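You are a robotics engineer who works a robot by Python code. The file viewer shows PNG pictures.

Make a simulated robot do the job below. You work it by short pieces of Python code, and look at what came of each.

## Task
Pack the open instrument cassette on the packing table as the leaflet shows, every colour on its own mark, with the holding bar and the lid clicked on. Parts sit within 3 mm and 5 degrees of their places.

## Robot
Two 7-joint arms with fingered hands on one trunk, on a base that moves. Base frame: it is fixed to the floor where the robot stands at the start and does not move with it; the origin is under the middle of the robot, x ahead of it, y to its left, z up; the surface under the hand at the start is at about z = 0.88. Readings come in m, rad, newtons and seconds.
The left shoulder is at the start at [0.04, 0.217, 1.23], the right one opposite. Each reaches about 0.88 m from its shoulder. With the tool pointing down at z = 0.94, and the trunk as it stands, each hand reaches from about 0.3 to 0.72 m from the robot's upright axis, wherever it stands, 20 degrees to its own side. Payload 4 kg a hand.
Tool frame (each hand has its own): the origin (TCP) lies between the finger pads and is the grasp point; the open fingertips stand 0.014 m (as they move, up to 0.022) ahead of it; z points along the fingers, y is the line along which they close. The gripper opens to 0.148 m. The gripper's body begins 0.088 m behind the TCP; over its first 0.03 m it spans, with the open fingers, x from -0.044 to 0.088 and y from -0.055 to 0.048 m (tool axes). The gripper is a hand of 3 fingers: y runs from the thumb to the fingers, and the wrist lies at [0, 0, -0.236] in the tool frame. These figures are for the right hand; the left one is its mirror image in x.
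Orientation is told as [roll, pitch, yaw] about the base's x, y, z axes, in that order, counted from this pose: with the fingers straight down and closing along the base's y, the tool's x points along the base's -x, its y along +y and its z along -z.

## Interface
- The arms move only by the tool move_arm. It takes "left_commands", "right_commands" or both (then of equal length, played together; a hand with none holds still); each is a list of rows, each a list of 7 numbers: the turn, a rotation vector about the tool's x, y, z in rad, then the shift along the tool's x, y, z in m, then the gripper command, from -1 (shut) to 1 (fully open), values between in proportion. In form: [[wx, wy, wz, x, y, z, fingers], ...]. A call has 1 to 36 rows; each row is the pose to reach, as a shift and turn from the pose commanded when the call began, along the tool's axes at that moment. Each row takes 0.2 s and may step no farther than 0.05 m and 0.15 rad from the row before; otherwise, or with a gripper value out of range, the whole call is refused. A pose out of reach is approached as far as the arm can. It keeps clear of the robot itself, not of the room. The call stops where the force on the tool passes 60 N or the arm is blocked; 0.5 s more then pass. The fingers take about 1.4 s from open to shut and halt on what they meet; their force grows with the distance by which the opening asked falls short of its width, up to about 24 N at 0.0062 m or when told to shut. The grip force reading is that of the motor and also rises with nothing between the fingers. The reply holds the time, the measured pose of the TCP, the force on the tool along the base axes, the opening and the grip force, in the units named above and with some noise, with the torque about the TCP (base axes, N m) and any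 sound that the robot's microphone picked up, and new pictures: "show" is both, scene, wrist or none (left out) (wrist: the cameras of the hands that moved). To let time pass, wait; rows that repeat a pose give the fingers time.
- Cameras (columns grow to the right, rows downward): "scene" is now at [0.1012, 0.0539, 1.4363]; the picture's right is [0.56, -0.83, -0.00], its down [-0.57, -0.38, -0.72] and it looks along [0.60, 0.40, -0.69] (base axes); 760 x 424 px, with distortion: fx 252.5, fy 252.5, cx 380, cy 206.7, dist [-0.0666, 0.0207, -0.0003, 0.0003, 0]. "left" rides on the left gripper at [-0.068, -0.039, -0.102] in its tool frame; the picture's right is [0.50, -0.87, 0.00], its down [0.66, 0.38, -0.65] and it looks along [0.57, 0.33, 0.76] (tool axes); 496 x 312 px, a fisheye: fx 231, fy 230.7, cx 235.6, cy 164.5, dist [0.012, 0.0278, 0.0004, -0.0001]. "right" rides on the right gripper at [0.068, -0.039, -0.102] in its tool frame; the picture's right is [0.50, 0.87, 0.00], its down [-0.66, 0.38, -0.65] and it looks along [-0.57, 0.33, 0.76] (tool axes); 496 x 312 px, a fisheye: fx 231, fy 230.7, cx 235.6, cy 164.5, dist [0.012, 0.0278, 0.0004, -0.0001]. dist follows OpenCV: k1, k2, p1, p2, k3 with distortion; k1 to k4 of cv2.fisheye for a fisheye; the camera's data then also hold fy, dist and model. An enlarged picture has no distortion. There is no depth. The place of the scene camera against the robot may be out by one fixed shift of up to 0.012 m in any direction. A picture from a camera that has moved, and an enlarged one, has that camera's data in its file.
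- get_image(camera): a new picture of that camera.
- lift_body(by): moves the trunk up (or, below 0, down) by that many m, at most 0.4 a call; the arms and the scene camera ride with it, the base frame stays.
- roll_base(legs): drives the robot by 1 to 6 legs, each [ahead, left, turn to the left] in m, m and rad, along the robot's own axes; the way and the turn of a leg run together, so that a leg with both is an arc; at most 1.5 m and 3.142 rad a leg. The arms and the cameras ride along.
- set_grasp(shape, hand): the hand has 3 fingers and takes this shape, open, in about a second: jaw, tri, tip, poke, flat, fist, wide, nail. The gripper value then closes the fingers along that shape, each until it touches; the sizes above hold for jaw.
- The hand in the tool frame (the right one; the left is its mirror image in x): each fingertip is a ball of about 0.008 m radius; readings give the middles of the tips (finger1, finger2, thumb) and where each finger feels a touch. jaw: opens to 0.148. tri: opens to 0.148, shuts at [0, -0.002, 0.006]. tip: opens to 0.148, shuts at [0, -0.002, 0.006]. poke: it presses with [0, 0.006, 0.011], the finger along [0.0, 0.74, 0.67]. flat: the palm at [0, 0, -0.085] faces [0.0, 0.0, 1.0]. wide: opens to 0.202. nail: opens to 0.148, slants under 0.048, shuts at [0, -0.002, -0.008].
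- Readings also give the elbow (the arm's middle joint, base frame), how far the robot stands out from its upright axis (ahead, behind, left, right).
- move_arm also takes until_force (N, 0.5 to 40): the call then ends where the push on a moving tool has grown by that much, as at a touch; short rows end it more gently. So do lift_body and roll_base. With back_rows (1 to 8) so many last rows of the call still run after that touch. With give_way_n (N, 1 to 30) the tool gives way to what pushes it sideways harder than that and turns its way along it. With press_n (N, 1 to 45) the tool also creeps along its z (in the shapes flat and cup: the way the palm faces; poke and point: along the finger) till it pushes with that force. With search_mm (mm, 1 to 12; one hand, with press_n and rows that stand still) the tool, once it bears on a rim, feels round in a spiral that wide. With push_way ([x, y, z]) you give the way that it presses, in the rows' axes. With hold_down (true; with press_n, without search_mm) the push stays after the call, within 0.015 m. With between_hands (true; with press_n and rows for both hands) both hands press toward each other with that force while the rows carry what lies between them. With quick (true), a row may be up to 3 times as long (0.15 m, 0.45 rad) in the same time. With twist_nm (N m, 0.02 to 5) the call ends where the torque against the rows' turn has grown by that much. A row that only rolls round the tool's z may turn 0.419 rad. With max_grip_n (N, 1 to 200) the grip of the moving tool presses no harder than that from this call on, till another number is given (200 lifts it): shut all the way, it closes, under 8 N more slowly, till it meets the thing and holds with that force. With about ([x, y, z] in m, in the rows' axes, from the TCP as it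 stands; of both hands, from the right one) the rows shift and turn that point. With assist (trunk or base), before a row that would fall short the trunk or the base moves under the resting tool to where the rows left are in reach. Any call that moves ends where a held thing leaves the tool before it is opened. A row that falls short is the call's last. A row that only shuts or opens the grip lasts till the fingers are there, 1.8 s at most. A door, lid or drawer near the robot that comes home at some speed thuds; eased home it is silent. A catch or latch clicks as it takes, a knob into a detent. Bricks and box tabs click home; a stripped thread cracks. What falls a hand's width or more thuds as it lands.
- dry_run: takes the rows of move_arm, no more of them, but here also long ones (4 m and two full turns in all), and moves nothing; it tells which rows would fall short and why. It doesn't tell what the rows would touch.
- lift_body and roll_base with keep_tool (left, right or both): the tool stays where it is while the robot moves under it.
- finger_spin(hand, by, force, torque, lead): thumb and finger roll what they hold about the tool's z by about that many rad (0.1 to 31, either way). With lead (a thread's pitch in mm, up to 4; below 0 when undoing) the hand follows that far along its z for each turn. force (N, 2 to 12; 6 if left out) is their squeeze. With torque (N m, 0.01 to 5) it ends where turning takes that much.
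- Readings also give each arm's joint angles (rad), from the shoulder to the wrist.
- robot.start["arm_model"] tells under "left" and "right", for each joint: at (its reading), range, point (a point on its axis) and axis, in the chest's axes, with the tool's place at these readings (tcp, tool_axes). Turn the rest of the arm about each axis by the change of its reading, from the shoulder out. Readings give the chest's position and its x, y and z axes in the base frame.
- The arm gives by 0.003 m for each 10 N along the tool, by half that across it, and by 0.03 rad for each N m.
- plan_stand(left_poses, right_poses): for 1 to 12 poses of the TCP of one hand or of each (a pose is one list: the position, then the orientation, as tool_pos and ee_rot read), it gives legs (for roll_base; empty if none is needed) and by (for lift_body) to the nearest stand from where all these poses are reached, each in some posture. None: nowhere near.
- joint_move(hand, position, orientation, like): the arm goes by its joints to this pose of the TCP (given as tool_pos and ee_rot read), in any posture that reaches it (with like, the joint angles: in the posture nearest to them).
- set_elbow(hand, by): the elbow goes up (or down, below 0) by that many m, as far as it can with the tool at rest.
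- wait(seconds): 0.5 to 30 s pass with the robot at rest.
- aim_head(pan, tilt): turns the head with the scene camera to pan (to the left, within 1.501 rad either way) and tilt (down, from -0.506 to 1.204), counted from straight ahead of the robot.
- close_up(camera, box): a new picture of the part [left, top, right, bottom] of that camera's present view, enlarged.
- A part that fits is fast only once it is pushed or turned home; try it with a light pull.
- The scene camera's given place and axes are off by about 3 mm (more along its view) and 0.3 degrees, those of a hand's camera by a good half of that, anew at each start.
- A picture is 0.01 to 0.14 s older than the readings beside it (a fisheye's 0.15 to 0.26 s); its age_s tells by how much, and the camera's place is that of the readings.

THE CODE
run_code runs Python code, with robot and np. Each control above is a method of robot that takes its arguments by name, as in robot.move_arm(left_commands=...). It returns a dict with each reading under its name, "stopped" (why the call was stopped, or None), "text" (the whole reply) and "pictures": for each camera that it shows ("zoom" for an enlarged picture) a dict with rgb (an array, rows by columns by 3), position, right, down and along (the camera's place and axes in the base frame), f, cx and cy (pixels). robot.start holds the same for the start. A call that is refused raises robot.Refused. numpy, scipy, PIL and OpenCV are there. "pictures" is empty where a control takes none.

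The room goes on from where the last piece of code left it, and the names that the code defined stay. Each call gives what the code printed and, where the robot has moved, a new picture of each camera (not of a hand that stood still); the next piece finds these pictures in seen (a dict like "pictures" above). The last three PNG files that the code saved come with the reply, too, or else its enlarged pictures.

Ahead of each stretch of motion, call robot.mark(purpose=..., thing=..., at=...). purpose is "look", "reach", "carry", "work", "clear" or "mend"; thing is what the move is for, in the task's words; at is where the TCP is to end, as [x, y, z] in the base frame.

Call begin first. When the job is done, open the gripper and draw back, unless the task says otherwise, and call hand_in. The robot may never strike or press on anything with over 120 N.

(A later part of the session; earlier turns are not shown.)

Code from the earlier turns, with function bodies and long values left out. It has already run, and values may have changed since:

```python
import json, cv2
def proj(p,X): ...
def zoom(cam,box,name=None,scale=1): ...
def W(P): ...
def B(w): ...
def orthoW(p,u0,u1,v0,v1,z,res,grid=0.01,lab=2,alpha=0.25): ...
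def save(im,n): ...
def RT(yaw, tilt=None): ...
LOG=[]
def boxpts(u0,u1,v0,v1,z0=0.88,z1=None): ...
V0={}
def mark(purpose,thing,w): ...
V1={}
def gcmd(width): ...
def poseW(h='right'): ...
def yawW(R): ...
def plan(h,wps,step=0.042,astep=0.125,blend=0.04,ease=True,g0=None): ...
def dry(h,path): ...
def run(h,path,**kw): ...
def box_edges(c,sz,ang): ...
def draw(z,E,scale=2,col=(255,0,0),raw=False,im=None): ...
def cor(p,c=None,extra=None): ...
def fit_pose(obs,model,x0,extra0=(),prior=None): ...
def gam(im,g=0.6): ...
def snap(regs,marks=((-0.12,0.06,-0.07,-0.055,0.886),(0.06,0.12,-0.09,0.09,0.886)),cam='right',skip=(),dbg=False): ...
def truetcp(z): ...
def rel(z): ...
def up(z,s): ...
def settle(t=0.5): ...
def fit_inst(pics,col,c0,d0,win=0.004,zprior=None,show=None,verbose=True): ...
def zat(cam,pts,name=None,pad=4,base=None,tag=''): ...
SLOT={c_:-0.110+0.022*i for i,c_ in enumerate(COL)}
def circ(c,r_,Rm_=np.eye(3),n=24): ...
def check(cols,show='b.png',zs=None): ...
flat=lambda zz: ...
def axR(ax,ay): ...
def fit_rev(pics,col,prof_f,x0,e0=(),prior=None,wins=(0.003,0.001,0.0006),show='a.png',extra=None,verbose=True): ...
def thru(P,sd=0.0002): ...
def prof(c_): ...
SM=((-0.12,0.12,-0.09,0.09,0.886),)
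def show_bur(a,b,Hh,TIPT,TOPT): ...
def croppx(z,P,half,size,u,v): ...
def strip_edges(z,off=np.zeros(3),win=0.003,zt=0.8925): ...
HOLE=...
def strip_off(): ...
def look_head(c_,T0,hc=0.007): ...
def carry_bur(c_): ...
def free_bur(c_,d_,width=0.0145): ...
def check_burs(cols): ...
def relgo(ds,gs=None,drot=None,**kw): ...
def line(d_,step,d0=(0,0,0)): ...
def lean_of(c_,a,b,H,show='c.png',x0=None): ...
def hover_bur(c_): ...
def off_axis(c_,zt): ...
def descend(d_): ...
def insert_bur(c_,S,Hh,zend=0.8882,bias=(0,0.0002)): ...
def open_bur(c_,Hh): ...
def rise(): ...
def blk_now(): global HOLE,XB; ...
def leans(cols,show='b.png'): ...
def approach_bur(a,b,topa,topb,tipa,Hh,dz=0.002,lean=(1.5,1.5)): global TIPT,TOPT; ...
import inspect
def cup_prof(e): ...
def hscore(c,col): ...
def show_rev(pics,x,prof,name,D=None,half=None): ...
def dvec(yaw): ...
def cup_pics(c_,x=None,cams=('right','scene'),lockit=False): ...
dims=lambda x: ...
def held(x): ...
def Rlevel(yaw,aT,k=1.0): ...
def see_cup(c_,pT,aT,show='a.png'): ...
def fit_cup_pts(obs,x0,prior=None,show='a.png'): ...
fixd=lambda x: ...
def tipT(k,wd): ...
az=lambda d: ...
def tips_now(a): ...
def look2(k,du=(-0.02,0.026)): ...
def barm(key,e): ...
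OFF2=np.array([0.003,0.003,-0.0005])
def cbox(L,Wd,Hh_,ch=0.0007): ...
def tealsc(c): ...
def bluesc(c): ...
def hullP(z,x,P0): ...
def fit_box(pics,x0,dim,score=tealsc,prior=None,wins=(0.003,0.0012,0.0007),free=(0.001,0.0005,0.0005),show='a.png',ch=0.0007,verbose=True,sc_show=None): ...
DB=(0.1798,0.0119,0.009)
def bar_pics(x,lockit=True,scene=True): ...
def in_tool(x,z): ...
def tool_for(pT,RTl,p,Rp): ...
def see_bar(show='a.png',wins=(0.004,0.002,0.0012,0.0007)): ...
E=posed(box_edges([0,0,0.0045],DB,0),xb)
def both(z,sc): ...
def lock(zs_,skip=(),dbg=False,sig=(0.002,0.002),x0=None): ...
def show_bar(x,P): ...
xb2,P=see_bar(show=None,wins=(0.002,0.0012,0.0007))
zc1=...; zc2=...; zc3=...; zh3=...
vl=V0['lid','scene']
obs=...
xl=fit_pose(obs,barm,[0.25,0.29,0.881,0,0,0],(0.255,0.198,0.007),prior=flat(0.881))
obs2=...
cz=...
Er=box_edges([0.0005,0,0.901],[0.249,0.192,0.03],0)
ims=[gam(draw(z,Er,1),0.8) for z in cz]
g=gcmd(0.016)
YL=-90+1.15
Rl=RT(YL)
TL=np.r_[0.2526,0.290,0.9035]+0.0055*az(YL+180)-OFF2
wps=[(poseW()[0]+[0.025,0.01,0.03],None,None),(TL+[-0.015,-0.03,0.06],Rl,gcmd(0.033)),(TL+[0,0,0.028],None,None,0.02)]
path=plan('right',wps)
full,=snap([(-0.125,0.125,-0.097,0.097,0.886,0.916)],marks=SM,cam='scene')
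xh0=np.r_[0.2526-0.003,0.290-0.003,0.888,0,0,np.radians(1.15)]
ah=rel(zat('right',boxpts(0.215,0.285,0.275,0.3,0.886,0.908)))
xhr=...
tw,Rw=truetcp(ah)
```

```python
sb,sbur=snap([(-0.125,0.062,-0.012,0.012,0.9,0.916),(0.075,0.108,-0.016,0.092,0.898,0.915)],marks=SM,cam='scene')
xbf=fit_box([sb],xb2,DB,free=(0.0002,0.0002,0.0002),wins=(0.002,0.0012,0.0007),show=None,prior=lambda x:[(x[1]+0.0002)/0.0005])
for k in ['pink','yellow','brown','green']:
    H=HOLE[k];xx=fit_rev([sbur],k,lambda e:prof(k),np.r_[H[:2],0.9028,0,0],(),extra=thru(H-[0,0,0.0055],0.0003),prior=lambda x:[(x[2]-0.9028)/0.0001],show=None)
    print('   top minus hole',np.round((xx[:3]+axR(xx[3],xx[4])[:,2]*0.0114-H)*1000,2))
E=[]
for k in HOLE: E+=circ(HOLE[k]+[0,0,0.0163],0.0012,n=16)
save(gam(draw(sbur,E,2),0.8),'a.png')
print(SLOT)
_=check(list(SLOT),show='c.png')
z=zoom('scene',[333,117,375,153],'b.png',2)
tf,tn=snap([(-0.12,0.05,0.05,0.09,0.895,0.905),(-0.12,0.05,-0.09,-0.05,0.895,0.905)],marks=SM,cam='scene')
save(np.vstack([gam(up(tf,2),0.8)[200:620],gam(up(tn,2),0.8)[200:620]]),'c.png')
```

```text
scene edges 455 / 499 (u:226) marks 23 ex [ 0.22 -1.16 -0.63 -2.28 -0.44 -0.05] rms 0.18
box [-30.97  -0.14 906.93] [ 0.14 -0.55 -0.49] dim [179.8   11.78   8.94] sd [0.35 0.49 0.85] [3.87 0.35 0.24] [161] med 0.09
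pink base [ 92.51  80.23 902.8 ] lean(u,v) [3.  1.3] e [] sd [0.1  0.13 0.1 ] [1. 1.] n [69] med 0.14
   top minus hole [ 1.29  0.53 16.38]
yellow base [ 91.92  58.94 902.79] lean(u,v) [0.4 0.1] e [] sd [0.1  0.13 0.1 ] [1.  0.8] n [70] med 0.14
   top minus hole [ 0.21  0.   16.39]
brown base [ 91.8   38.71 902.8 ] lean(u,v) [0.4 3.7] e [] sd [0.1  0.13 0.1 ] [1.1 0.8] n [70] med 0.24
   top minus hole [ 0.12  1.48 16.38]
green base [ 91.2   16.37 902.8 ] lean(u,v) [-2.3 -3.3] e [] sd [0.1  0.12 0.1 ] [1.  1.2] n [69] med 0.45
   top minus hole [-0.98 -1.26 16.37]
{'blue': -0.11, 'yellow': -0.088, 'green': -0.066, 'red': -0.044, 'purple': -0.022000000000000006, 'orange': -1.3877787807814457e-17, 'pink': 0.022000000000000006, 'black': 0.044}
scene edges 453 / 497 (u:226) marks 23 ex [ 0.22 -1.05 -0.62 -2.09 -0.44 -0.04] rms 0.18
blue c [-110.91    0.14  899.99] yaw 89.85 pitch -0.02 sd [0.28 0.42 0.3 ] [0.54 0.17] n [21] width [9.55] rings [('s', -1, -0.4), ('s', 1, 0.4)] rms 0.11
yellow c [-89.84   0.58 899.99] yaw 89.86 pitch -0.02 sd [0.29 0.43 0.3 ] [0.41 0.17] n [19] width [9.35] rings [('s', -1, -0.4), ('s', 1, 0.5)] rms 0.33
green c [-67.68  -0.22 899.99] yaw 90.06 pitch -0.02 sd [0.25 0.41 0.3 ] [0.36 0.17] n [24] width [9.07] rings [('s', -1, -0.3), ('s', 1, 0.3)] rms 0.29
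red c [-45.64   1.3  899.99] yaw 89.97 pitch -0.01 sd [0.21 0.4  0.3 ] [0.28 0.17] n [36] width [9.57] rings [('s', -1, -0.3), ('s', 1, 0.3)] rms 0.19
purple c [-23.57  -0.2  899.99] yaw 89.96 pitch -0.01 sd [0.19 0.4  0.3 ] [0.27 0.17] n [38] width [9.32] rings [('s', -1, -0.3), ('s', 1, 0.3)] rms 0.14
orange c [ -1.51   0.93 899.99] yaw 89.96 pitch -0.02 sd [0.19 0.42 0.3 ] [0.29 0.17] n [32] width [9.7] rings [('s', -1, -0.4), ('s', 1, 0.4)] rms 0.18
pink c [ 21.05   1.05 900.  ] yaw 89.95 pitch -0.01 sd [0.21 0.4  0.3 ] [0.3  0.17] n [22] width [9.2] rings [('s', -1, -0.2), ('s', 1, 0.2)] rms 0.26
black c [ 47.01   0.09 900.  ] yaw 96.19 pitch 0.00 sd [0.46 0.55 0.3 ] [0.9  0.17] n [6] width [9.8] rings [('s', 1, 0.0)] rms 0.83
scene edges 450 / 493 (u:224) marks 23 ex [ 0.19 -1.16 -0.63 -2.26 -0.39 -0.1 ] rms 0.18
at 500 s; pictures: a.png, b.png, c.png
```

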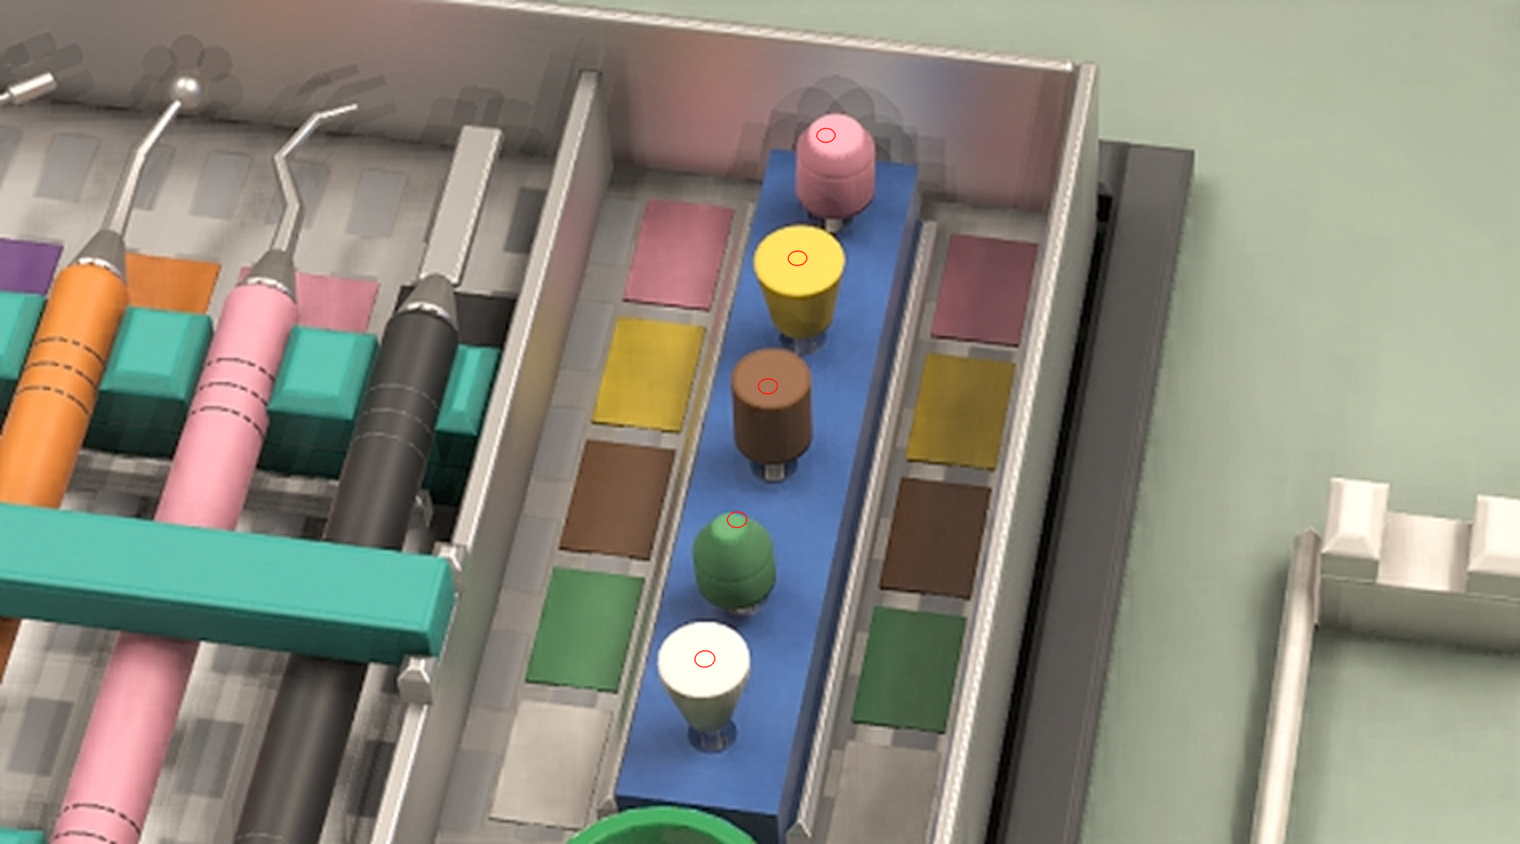

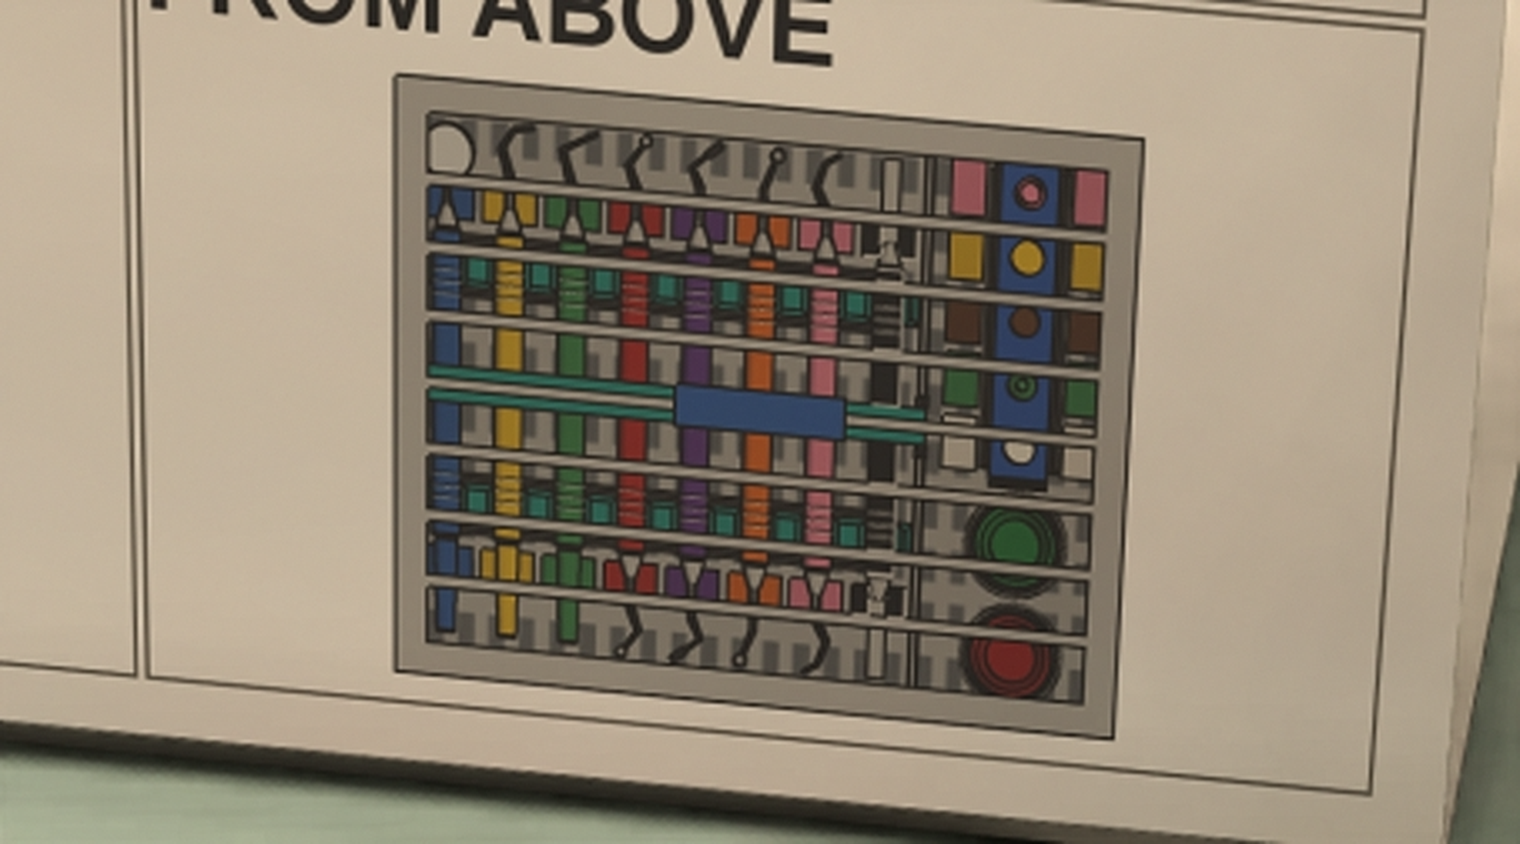

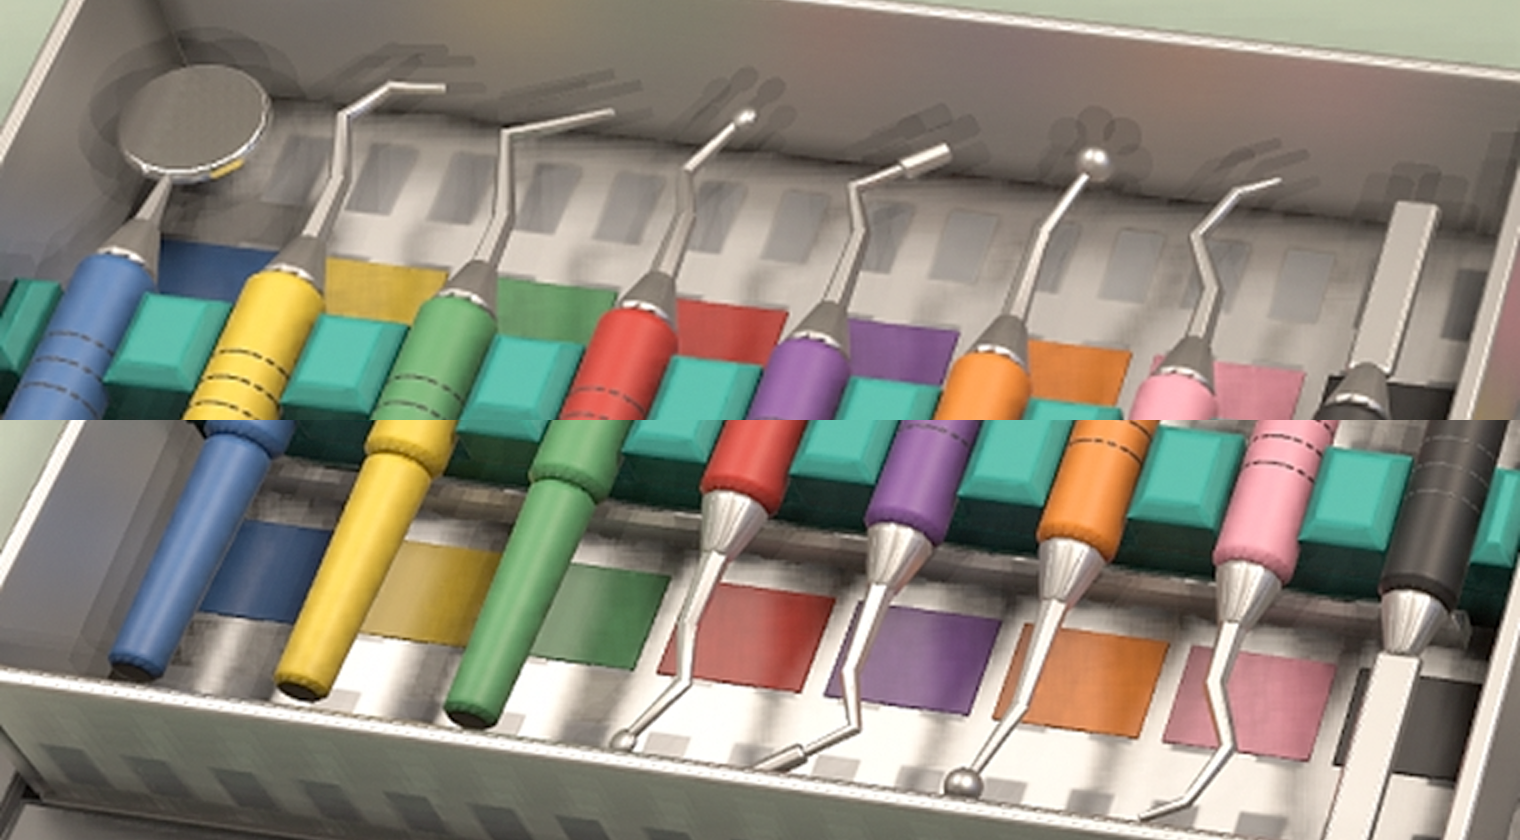

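```python
print(SM)
Lb=[z for z in LOG if z['cam']=='scene' and abs(z['t']-462)<1.0 and z['tag']=='marks']
print(len(Lb))
zB=Lb[-len(SM):]
zs=[gam(orthoW(cor(z),-0.125,0.06,0.045,0.095,0.9,0.000125,alpha=0.15),0.8) for z in zB]
zB0=zB[int(np.argmax([(i.sum(2)>30).mean() for i in zs]))]
o1=gam(orthoW(cor(zB0),-0.125,0.06,0.045,0.095,0.9,0.000125,alpha=0.15),0.8)
o2=gam(orthoW(cor(tf),-0.125,0.06,0.045,0.095,0.9,0.000125,alpha=0.15),0.8)
mix=np.dstack([cv2.cvtColor(o1,cv2.COLOR_RGB2GRAY),cv2.cvtColor(o2,cv2.COLOR_RGB2GRAY),cv2.cvtColor(o2,cv2.COLOR_RGB2GRAY)])
save(np.vstack([o1,o2,mix]),'a.png');print(W(cor(zB0)['position']),W(cor(tf)['position']))
```

```text
((-0.12, 0.12, -0.09, 0.09, 0.886),)
4
[-0.1225 -0.3344  1.3667] [ 0.1752 -0.3108  1.3694]
at 500 s; pictures: a.png
```

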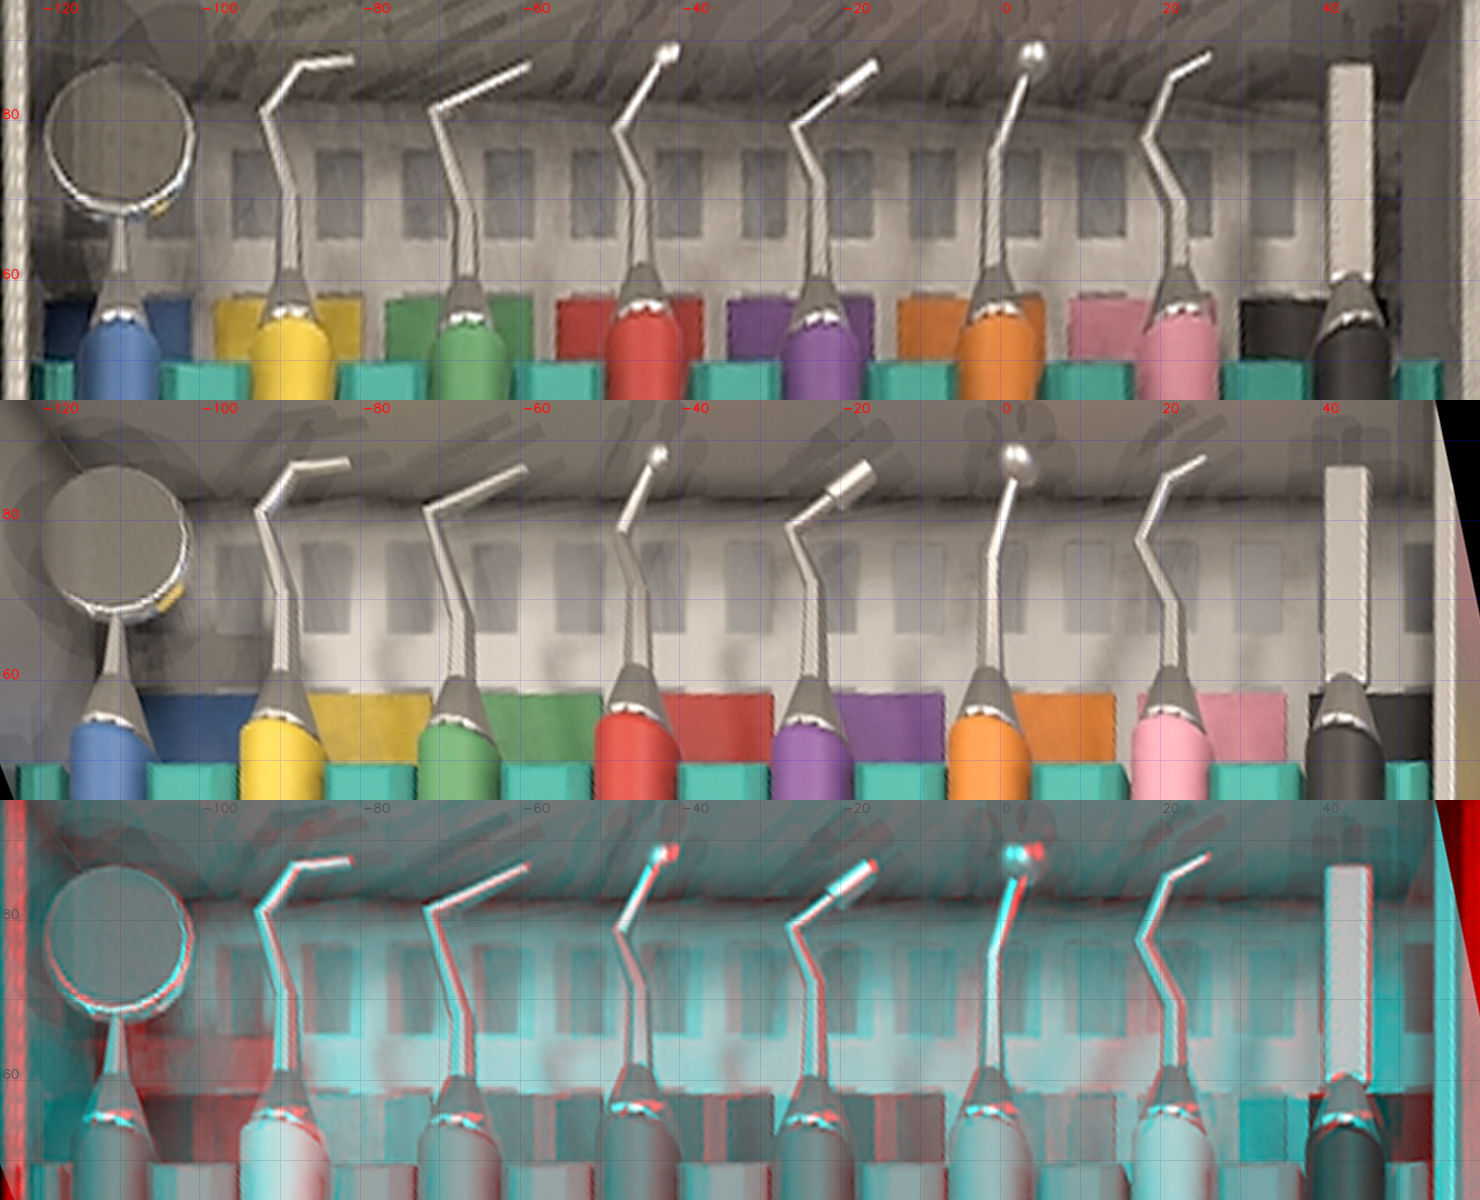

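```python
def views_of(Pw,tmin=0,maxmpp=0.00035):
    out=[];exs={}
    for z in LOG:
        if 'ex' in z and z['tag']=='marks': exs[z['t'],z['cam']]=z['ex']
    for z in LOG:
        if z['t']<tmin or (z['t'],z['cam']) not in exs: continue
        z2=dict(z);z2['ex']=exs[z['t'],z['cam']];q=cor(z2);d=(B(Pw)-q['position'])@q['along']
        if d<0.03: continue
        uv=proj(q,B(Pw))[0];mpp=d/z['f']
        if 25<uv[0]<z['rgb'].shape[1]-25 and 25<uv[1]<z['rgb'].shape[0]-25 and mpp<maxmpp: out.append((z2,mpp))
    return out
for nm,Pw in [('orange far',np.array([0.0035,0.088,0.901])),('orange near',np.array([-0.0045,-0.086,0.901]))]:
    V=views_of(Pw,250)
    best={}
    for z,m in V:
        k=(round(z['t'],1),z['cam'])
        if k not in best or m<best[k][1]: best[k]=(z,m)
    print(nm,[(k[0],k[1][0],round(v[1]*1000,2),np.round(W(cor(v[0])['position'])[[0,1]],2).tolist()) for k,v in best.items() if k[1]=='right' or v[1]<0.00025])
```

```text
orange far [(258.5, 'r', np.float64(0.31), [0.12, -0.03]), (260.8, 'r', np.float64(0.31), [0.12, -0.03]), (262.3, 'r', np.float64(0.31), [0.12, -0.03]), (266.4, 'r', np.float64(0.32), [0.12, -0.03]), (277.4, 'r', np.float64(0.24), [0.16, 0.04]), (279.2, 'r', np.float64(0.23), [0.16, 0.04]), (281.7, 'r', np.float64(0.23), [0.16, 0.04]), (284.6, 'r', np.float64(0.25), [0.16, 0.04]), (296.3, 'r', np.float64(0.23), [0.16, 0.02]), (298.7, 'r', np.float64(0.23), [0.15, 0.02]), (301.7, 'r', np.float64(0.22), [0.15, 0.02]), (305.3, 'r', np.float64(0.24), [0.16, 0.02]), (307.9, 'r', np.float64(0.22), [0.16, 0.02]), (310.4, 'r', np.float64(0.22), [0.16, 0.02]), (312.5, 'r', np.float64(0.21), [0.16, 0.02]), (315.4, 'r', np.float64(0.24), [0.16, 0.06]), (318.3, 'r', np.float64(0.24), [0.16, 0.06]), (319.8, 'r', np.float64(0.25), [0.16, 0.06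]), (321.3, 'r', np.float64(0.25), [0.15, 0.07]), (323.0, 'r', np.float64(0.26), [0.16, 0.07]), (336.0, 'r', np.float64(0.23), [0.16, -0.0]), (337.8, 'r', np.float64(0.22), [0.16, -0.0]), (340.9, 'r', np.float64(0.21), [0.16, -0.0]), (342.6, 'r', np.float64(0.21), [0.16, -0.0]), (345.0, 'r', np.float64(0.21), [0.16, -0.0]), (346.2, 'r', np.float64(0.21), [0.16, -0.0]), (347.7, 'r', np.float64(0.21), [0.16, -0.0]), (349.7, 'r', np.float64(0.23), [0.16, 0.0]), (360.4, 'r', np.float64(0.22), [0.16, -0.02]), (362.3, 'r', np.float64(0.21), [0.16, -0.02]), (364.7, 'r', np.float64(0.21), [0.16, -0.02]), (366.0, 'r', np.float64(0.21), [0.16, -0.02]), (367.7, 'r', np.float64(0.21), [0.16, -0.02]), (371.0, 'r', np.float64(0.21), [0.16, -0.02]), (372.5, 'r', np.float64(0.21), [0.16, -0.02]), (373.6, 'r', np.float64(0.21), [0.16, -0.02]), (376.0, 'r', np.float64(0.21), [0.16, -0.02]), (377.7, 'r', np.float64(0.22), [0.16, -0.02]), (391.3, 'r', np.float64(0.24), [0.16, -0.05]), (393.0, 'r', np.float64(0.23), [0.16, -0.04]), (395.5, 'r', np.float64(0.24), [0.16, -0.04]), (396.7, 'r', np.float64(0.24), [0.16, -0.04]), (398.4, 'r', np.float64(0.23), [0.16, -0.04]), (400.5, 'r', np.float64(0.23), [0.17, -0.03]), (438.9, 'r', np.float64(0.34), [0.11, -0.1]), (441.3, 'r', np.float64(0.34), [0.11, -0.1]), (443.2, 'r', np.float64(0.34), [0.11, -0.1]), (448.6, 'r', np.float64(0.22), [0.17, 0.02]), (450.6, 'r', np.float64(0.21), [0.17, 0.02]), (452.0, 'r', np.float64(0.22), [0.17, 0.02]), (455.3, 'r', np.float64(0.22), [0.2, 0.08]), (457.6, 'r', np.float64(0.21), [0.2, 0.08]), (460.1, 'r', np.float64(0.2), [0.21, 0.08]), (462.3, 'r', np.float64(0.24), [0.21, 0.08]), (465.5, 'r', np.float64(0.2), [0.35, 0.19]), (499.9, 's', np.float64(0.25), [0.18, -0.31])]
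orange near [(258.5, 'r', np.float64(0.19), [0.12, -0.03]), (260.8, 'r', np.float64(0.19), [0.12, -0.03]), (266.4, 'r', np.float64(0.19), [0.12, -0.03]), (277.4, 'r', np.float64(0.18), [0.16, 0.04]), (279.2, 'r', np.float64(0.18), [0.16, 0.04]), (281.7, 'r', np.float64(0.17), [0.16, 0.04]), (284.6, 'r', np.float64(0.19), [0.16, 0.04]), (296.3, 'r', np.float64(0.17), [0.16, 0.02]), (305.3, 'r', np.float64(0.18), [0.16, 0.02]), (315.4, 'r', np.float64(0.19), [0.16, 0.06]), (318.3, 'r', np.float64(0.18), [0.16, 0.06]), (319.8, 'r', np.float64(0.19), [0.16, 0.06]), (321.3, 'r', np.float64(0.19), [0.15, 0.07]), (323.0, 'r', np.float64(0.19), [0.16, 0.07]), (336.0, 'r', np.float64(0.17), [0.16, -0.0]), (398.4, 's', np.float64(0.24), [-0.12, -0.33]), (415.5, 'r', np.float64(0.17), [0.05, -0.13]), (417.9, 'r', np.float64(0.16), [0.05, -0.13]), (420.0, 'r', np.float64(0.16), [0.05, -0.13]), (421.5, 'r', np.float64(0.16), [0.05, -0.13]), (424.3, 'r', np.float64(0.17), [0.04, -0.12]), (438.9, 'r', np.float64(0.17), [0.11, -0.1]), (448.6, 'r', np.float64(0.16), [0.17, 0.02]), (450.6, 'r', np.float64(0.16), [0.17, 0.02]), (452.0, 'r', np.float64(0.16), [0.17, 0.02]), (455.3, 'r', np.float64(0.15), [0.2, 0.08]), (457.6, 'r', np.float64(0.16), [0.2, 0.08]), (460.1, 'r', np.float64(0.16), [0.21, 0.08]), (462.3, 'r', np.float64(0.16), [0.21, 0.08]), (465.5, 'r', np.float64(0.22), [0.35, 0.19]), (488.1, 'r', np.float64(0.21), [-0.1, -0.08]), (489.9, 'r', np.float64(0.21), [-0.1, -0.07]), (499.9, 's', np.float64(0.24), [0.18, -0.31])]
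at 500 s; pictures: none, as the robot has not moved
```

```python
def pick_view(Pw,t,cam):
    V=[(z,m) for z,m in views_of(Pw,t-0.3,0.001) if abs(z['t']-t)<0.3 and z['cam']==cam]
    return min(V,key=lambda v:v[1])[0] if V else None
def strip_img(z,v0,v1,zz=0.901,u0=-0.1,u1=0.035): 
    return gam(orthoW(cor(z),u0,u1,v0,v1,zz,0.00009,alpha=0.15),0.8)
rows=[]
for t,cam in [(424.3,'right'),(462.3,'right'),(443.2,'right'),(499.9,'scene')]:
    z=pick_view(np.array([0.0035,0.088,0.901]),t,cam)
    if z is not None: rows.append(strip_img(z,0.066,0.094));print(t,cam,np.round(W(cor(z)['position']),3))
save(np.vstack(rows),'a.png')
rows=[]
for t,cam in [(424.3,'right'),(489.9,'right'),(438.9,'right'),(499.9,'scene')]:
    z=pick_view(np.array([-0.0045,-0.086,0.901]),t,cam)
    if z is not None: rows.append(strip_img(z,-0.094,-0.066));print(t,cam,np.round(W(cor(z)['position']),3))
save(np.vstack(rows),'b.png')
```

```text
424.3 right [ 0.041 -0.123  1.058]
462.3 right [0.209 0.076 1.079]
443.2 right [ 0.109 -0.097  1.02 ]
499.9 scene [ 0.175 -0.311  1.369]
424.3 right [ 0.041 -0.123  1.058]
489.9 right [-0.096 -0.075  1.012]
438.9 right [ 0.109 -0.098  1.053]
499.9 scene [ 0.175 -0.311  1.369]
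at 500 s; pictures: a.png, b.png
```

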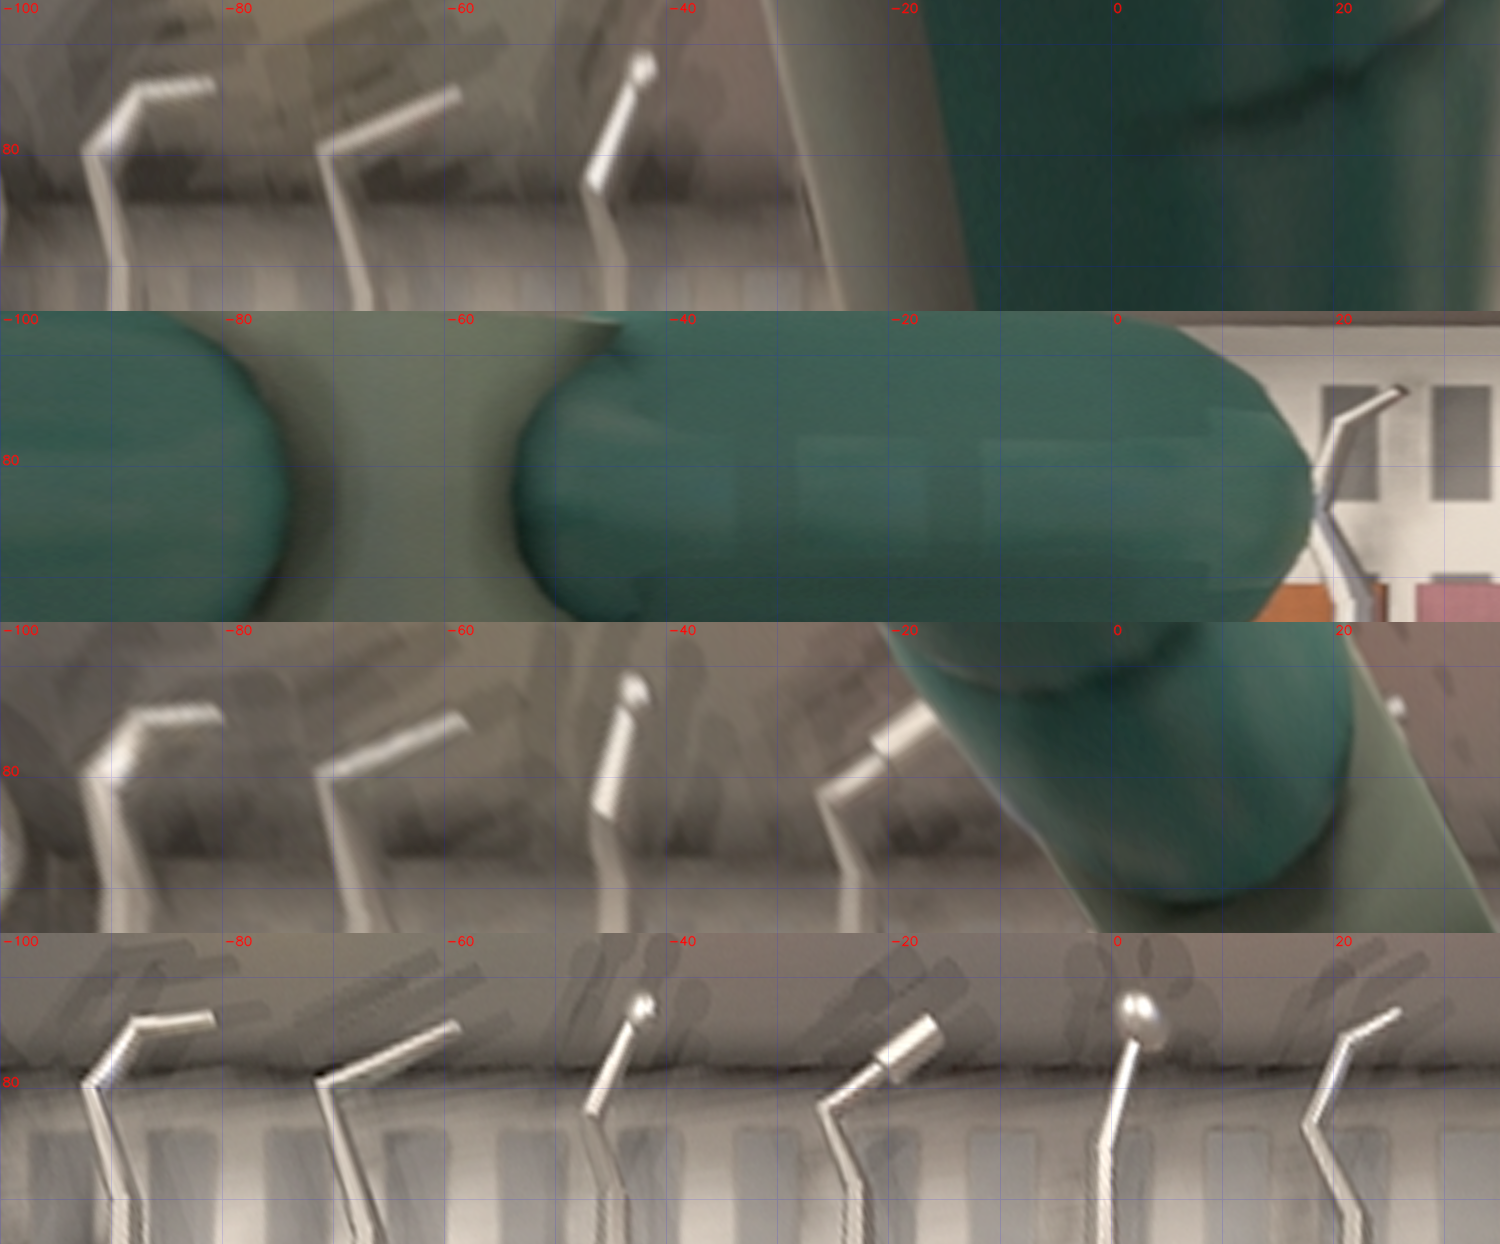

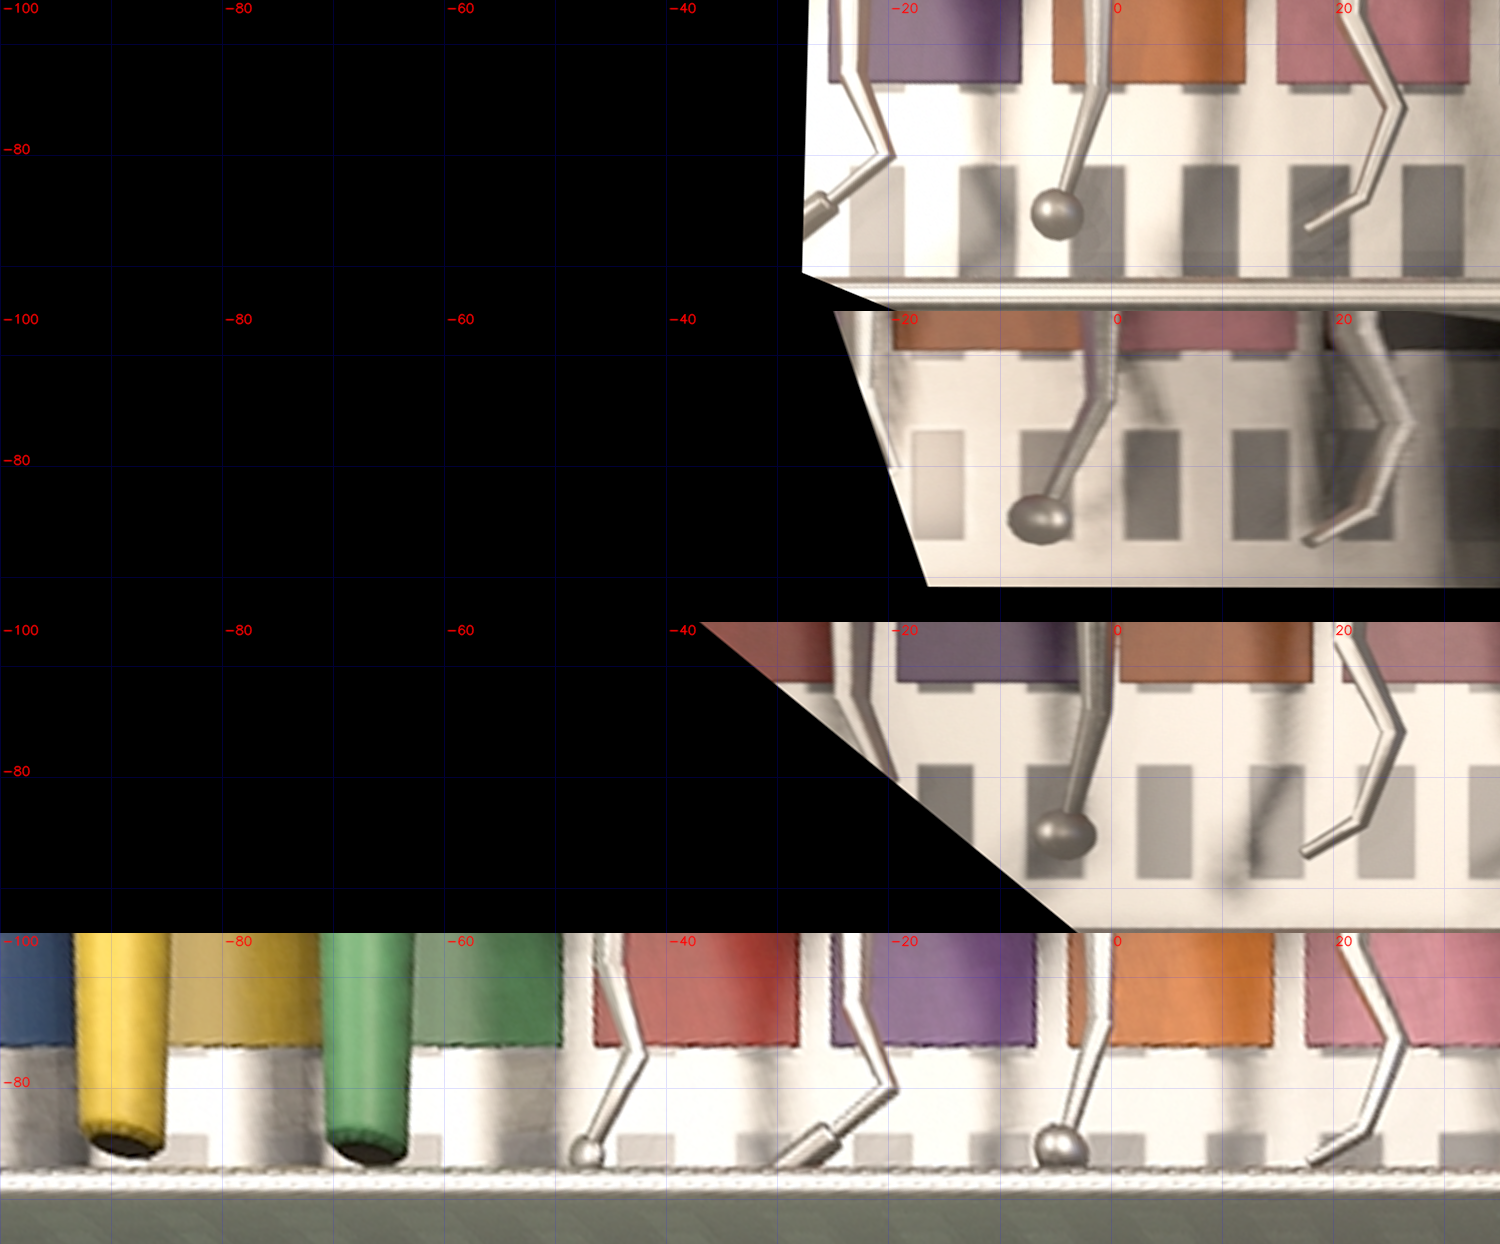

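```python
rows=[]
for z in [V0['rack','scene'],V1['rack','scene'],V0['rack','right']]:
    q=cor(z);print(np.round(W(q['position']),3))
    rows.append(gam(orthoW(q,0.175,0.37,0.062,0.096,0.895,0.00013,alpha=0.15),0.8))
save(np.vstack(rows),'a.png')
rows=[]
for z in [V0['rack','scene'],V1['rack','scene'],V0['rack','right']]:
    rows.append(gam(orthoW(cor(z),0.175,0.37,-0.096,-0.062,0.895,0.00013,alpha=0.15),0.8))
save(np.vstack(rows),'b.png')
ts=sorted(set((round(z['t'],1),z['cam'][0]) for z in LOG if z['t']<262));print(ts)
```

```text
[ 0.015 -0.372  1.497]
[ 0.325 -0.356  1.407]
[ 0.009 -0.101  1.377]
[(17.7, 'r'), (17.7, 's'), (23.1, 'r'), (23.1, 's'), (30.6, 'r'), (30.6, 's'), (33.3, 'r'), (33.3, 's'), (34.6, 'r'), (35.1, 'r'), (38.4, 'r'), (44.6, 'r'), (44.6, 's'), (46.2, 'r'), (46.2, 's'), (48.8, 'r'), (48.8, 's'), (51.1, 'r'), (51.1, 's'), (56.1, 'r'), (56.1, 's'), (62.6, 'r'), (66.1, 'r'), (73.7, 'r'), (73.7, 's'), (75.1, 'r'), (75.1, 's'), (77.7, 'r'), (77.7, 's'), (81.7, 's'), (88.1, 'r'), (88.1, 's'), (94.2, 's'), (96.6, 's'), (107.6, 'r'), (107.6, 's'), (110.1, 'r'), (110.1, 's'), (112.1, 'r'), (112.1, 's'), (116.3, 'r'), (116.3, 's'), (121.3, 'r'), (121.3, 's'), (125.7, 'r'), (125.7, 's'), (130.3, 'r'), (130.3, 's'), (132.6, 'r'), (132.6, 's'), (133.9, 'r'), (133.9, 's'), (137.1, 'r'), (137.1, 's'), (141.7, 'r'), (141.7, 's'), (147.8, 'r'), (147.8, 's'), (148.8, 'r'), (157.8, 'r'), (157.8, 's'), (160.2, 'r'), (160.2, 's'), (167.2, 'r'), (167.2, 's'), (176.2, 'r'), (176.2, 's'), (179.0, 'r'), (179.0, 's'), (186.2, 'r'), (186.2, 's'), (190.0, 'r'), (194.3, 'r'), (194.3, 's'), (196.6, 'r'), (196.6, 's'), (198.9, 's'), (201.5, 'r'), (201.5, 's'), (205.6, 'r'), (209.0, 'r'), (209.0, 's'), (211.2, 'r'), (211.2, 's'), (214.5, 's'), (216.9, 'r'), (220.8, 'r'), (224.1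, 'r'), (224.1, 's'), (226.3, 'r'), (226.3, 's'), (229.5, 's'), (233.1, 'r'), (236.7, 'r'), (240.3, 'r'), (240.3, 's'), (242.5, 'r'), (242.5, 's'), (244.2, 'r'), (244.2, 's'), (247.7, 'r'), (247.7, 's'), (250.8, 'r'), (254.6, 'r'), (258.5, 'r'), (258.5, 's'), (260.8, 'r'), (260.8, 's')]
at 500 s; pictures: a.png, b.png
```

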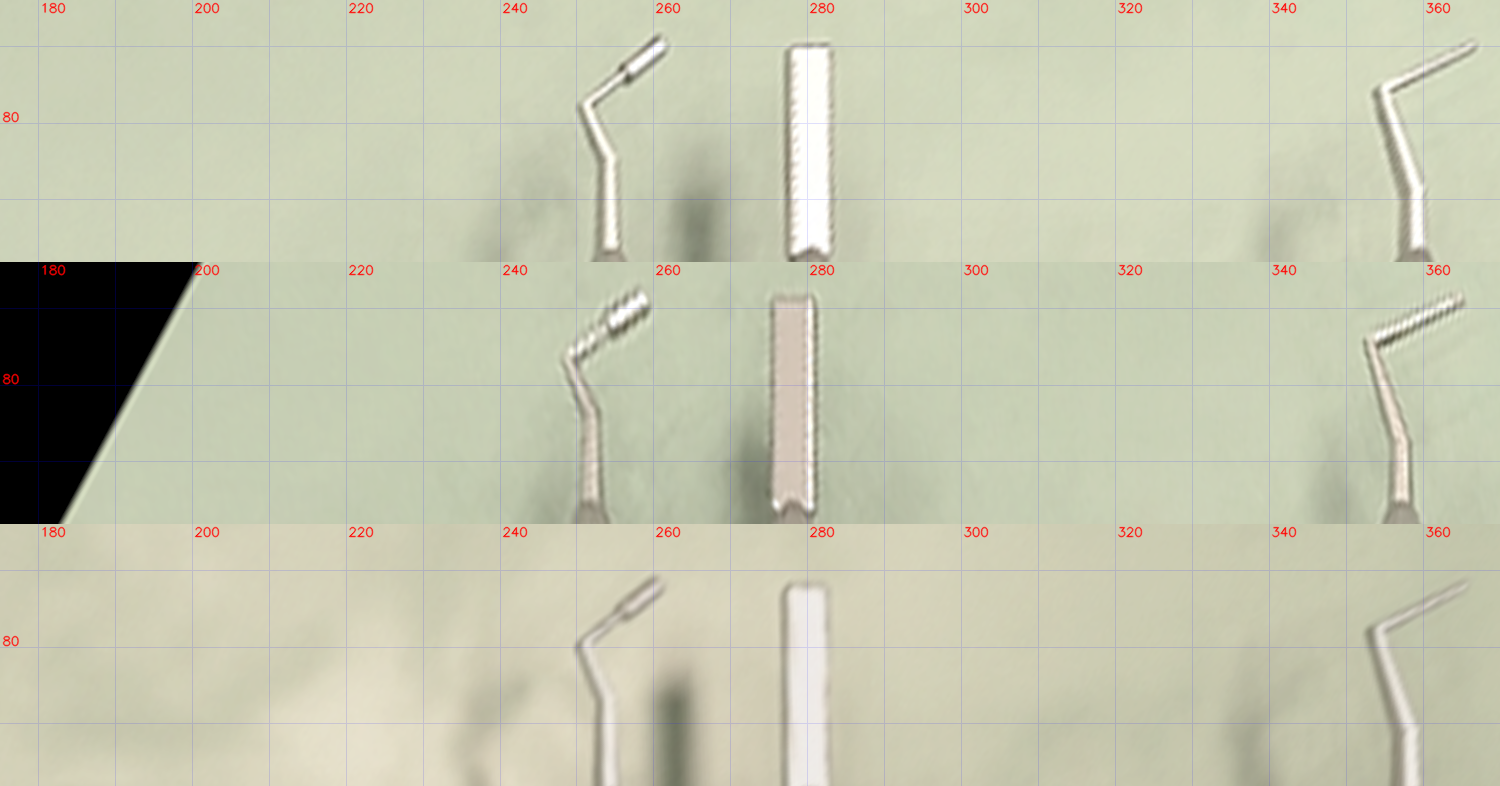

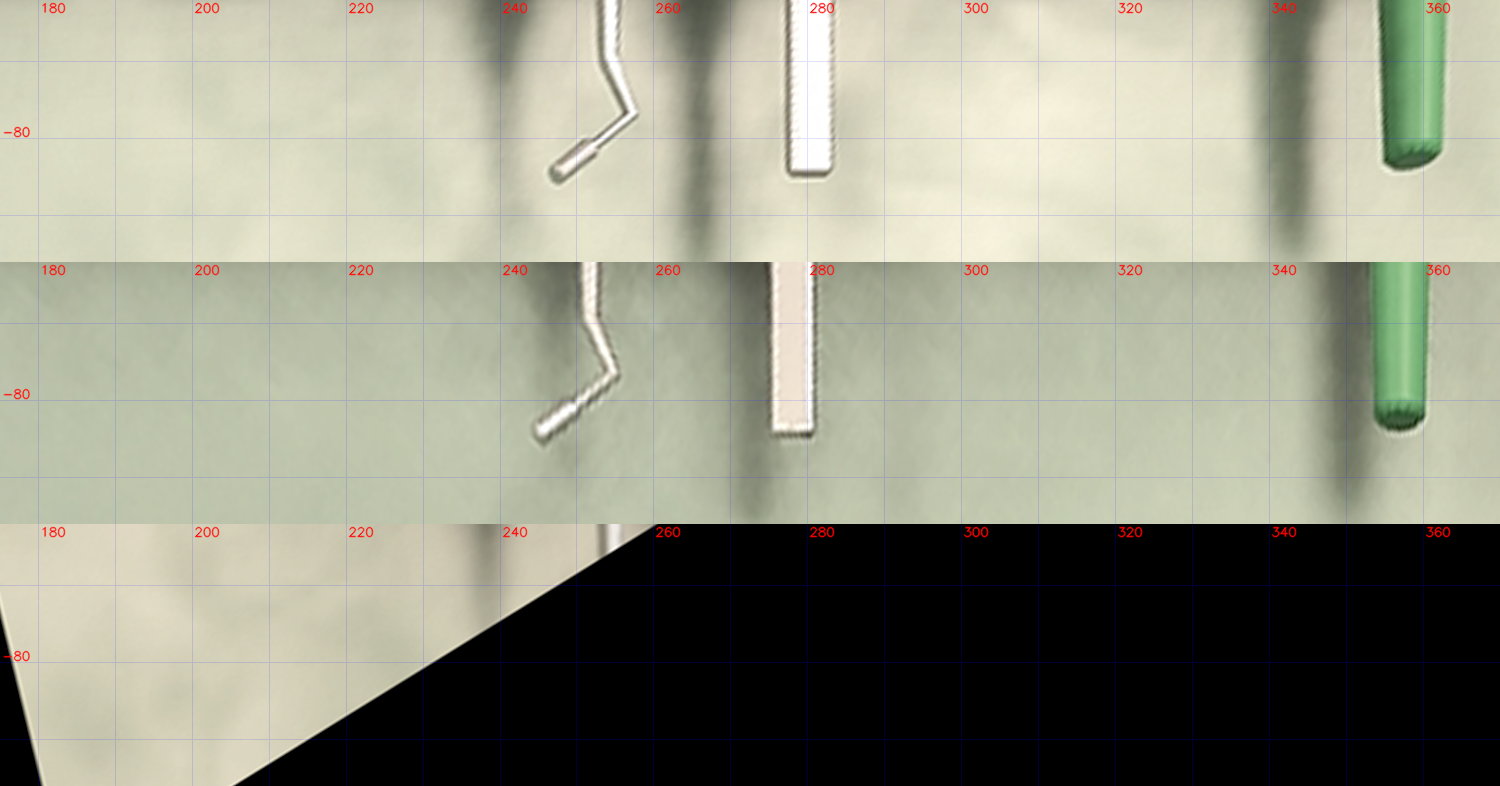

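```python
keys=[('left','scene'),('rb','scene'),('burs','scene'),('yel','scene')]
ims=[gam(V0[k]['rgb'],0.8) for k in keys]
save(np.vstack([np.hstack(ims[:2]),np.hstack(ims[2:])]),'a.png')
ims=[gam(V1[k]['rgb'],0.8) for k in keys[:3]]+[gam(V1['cas','scene']['rgb'],0.8)]
save(np.vstack([np.hstack(ims[:2]),np.hstack(ims[2:])]),'b.png')
```

```text
at 500 s; pictures: a.png, b.png
```

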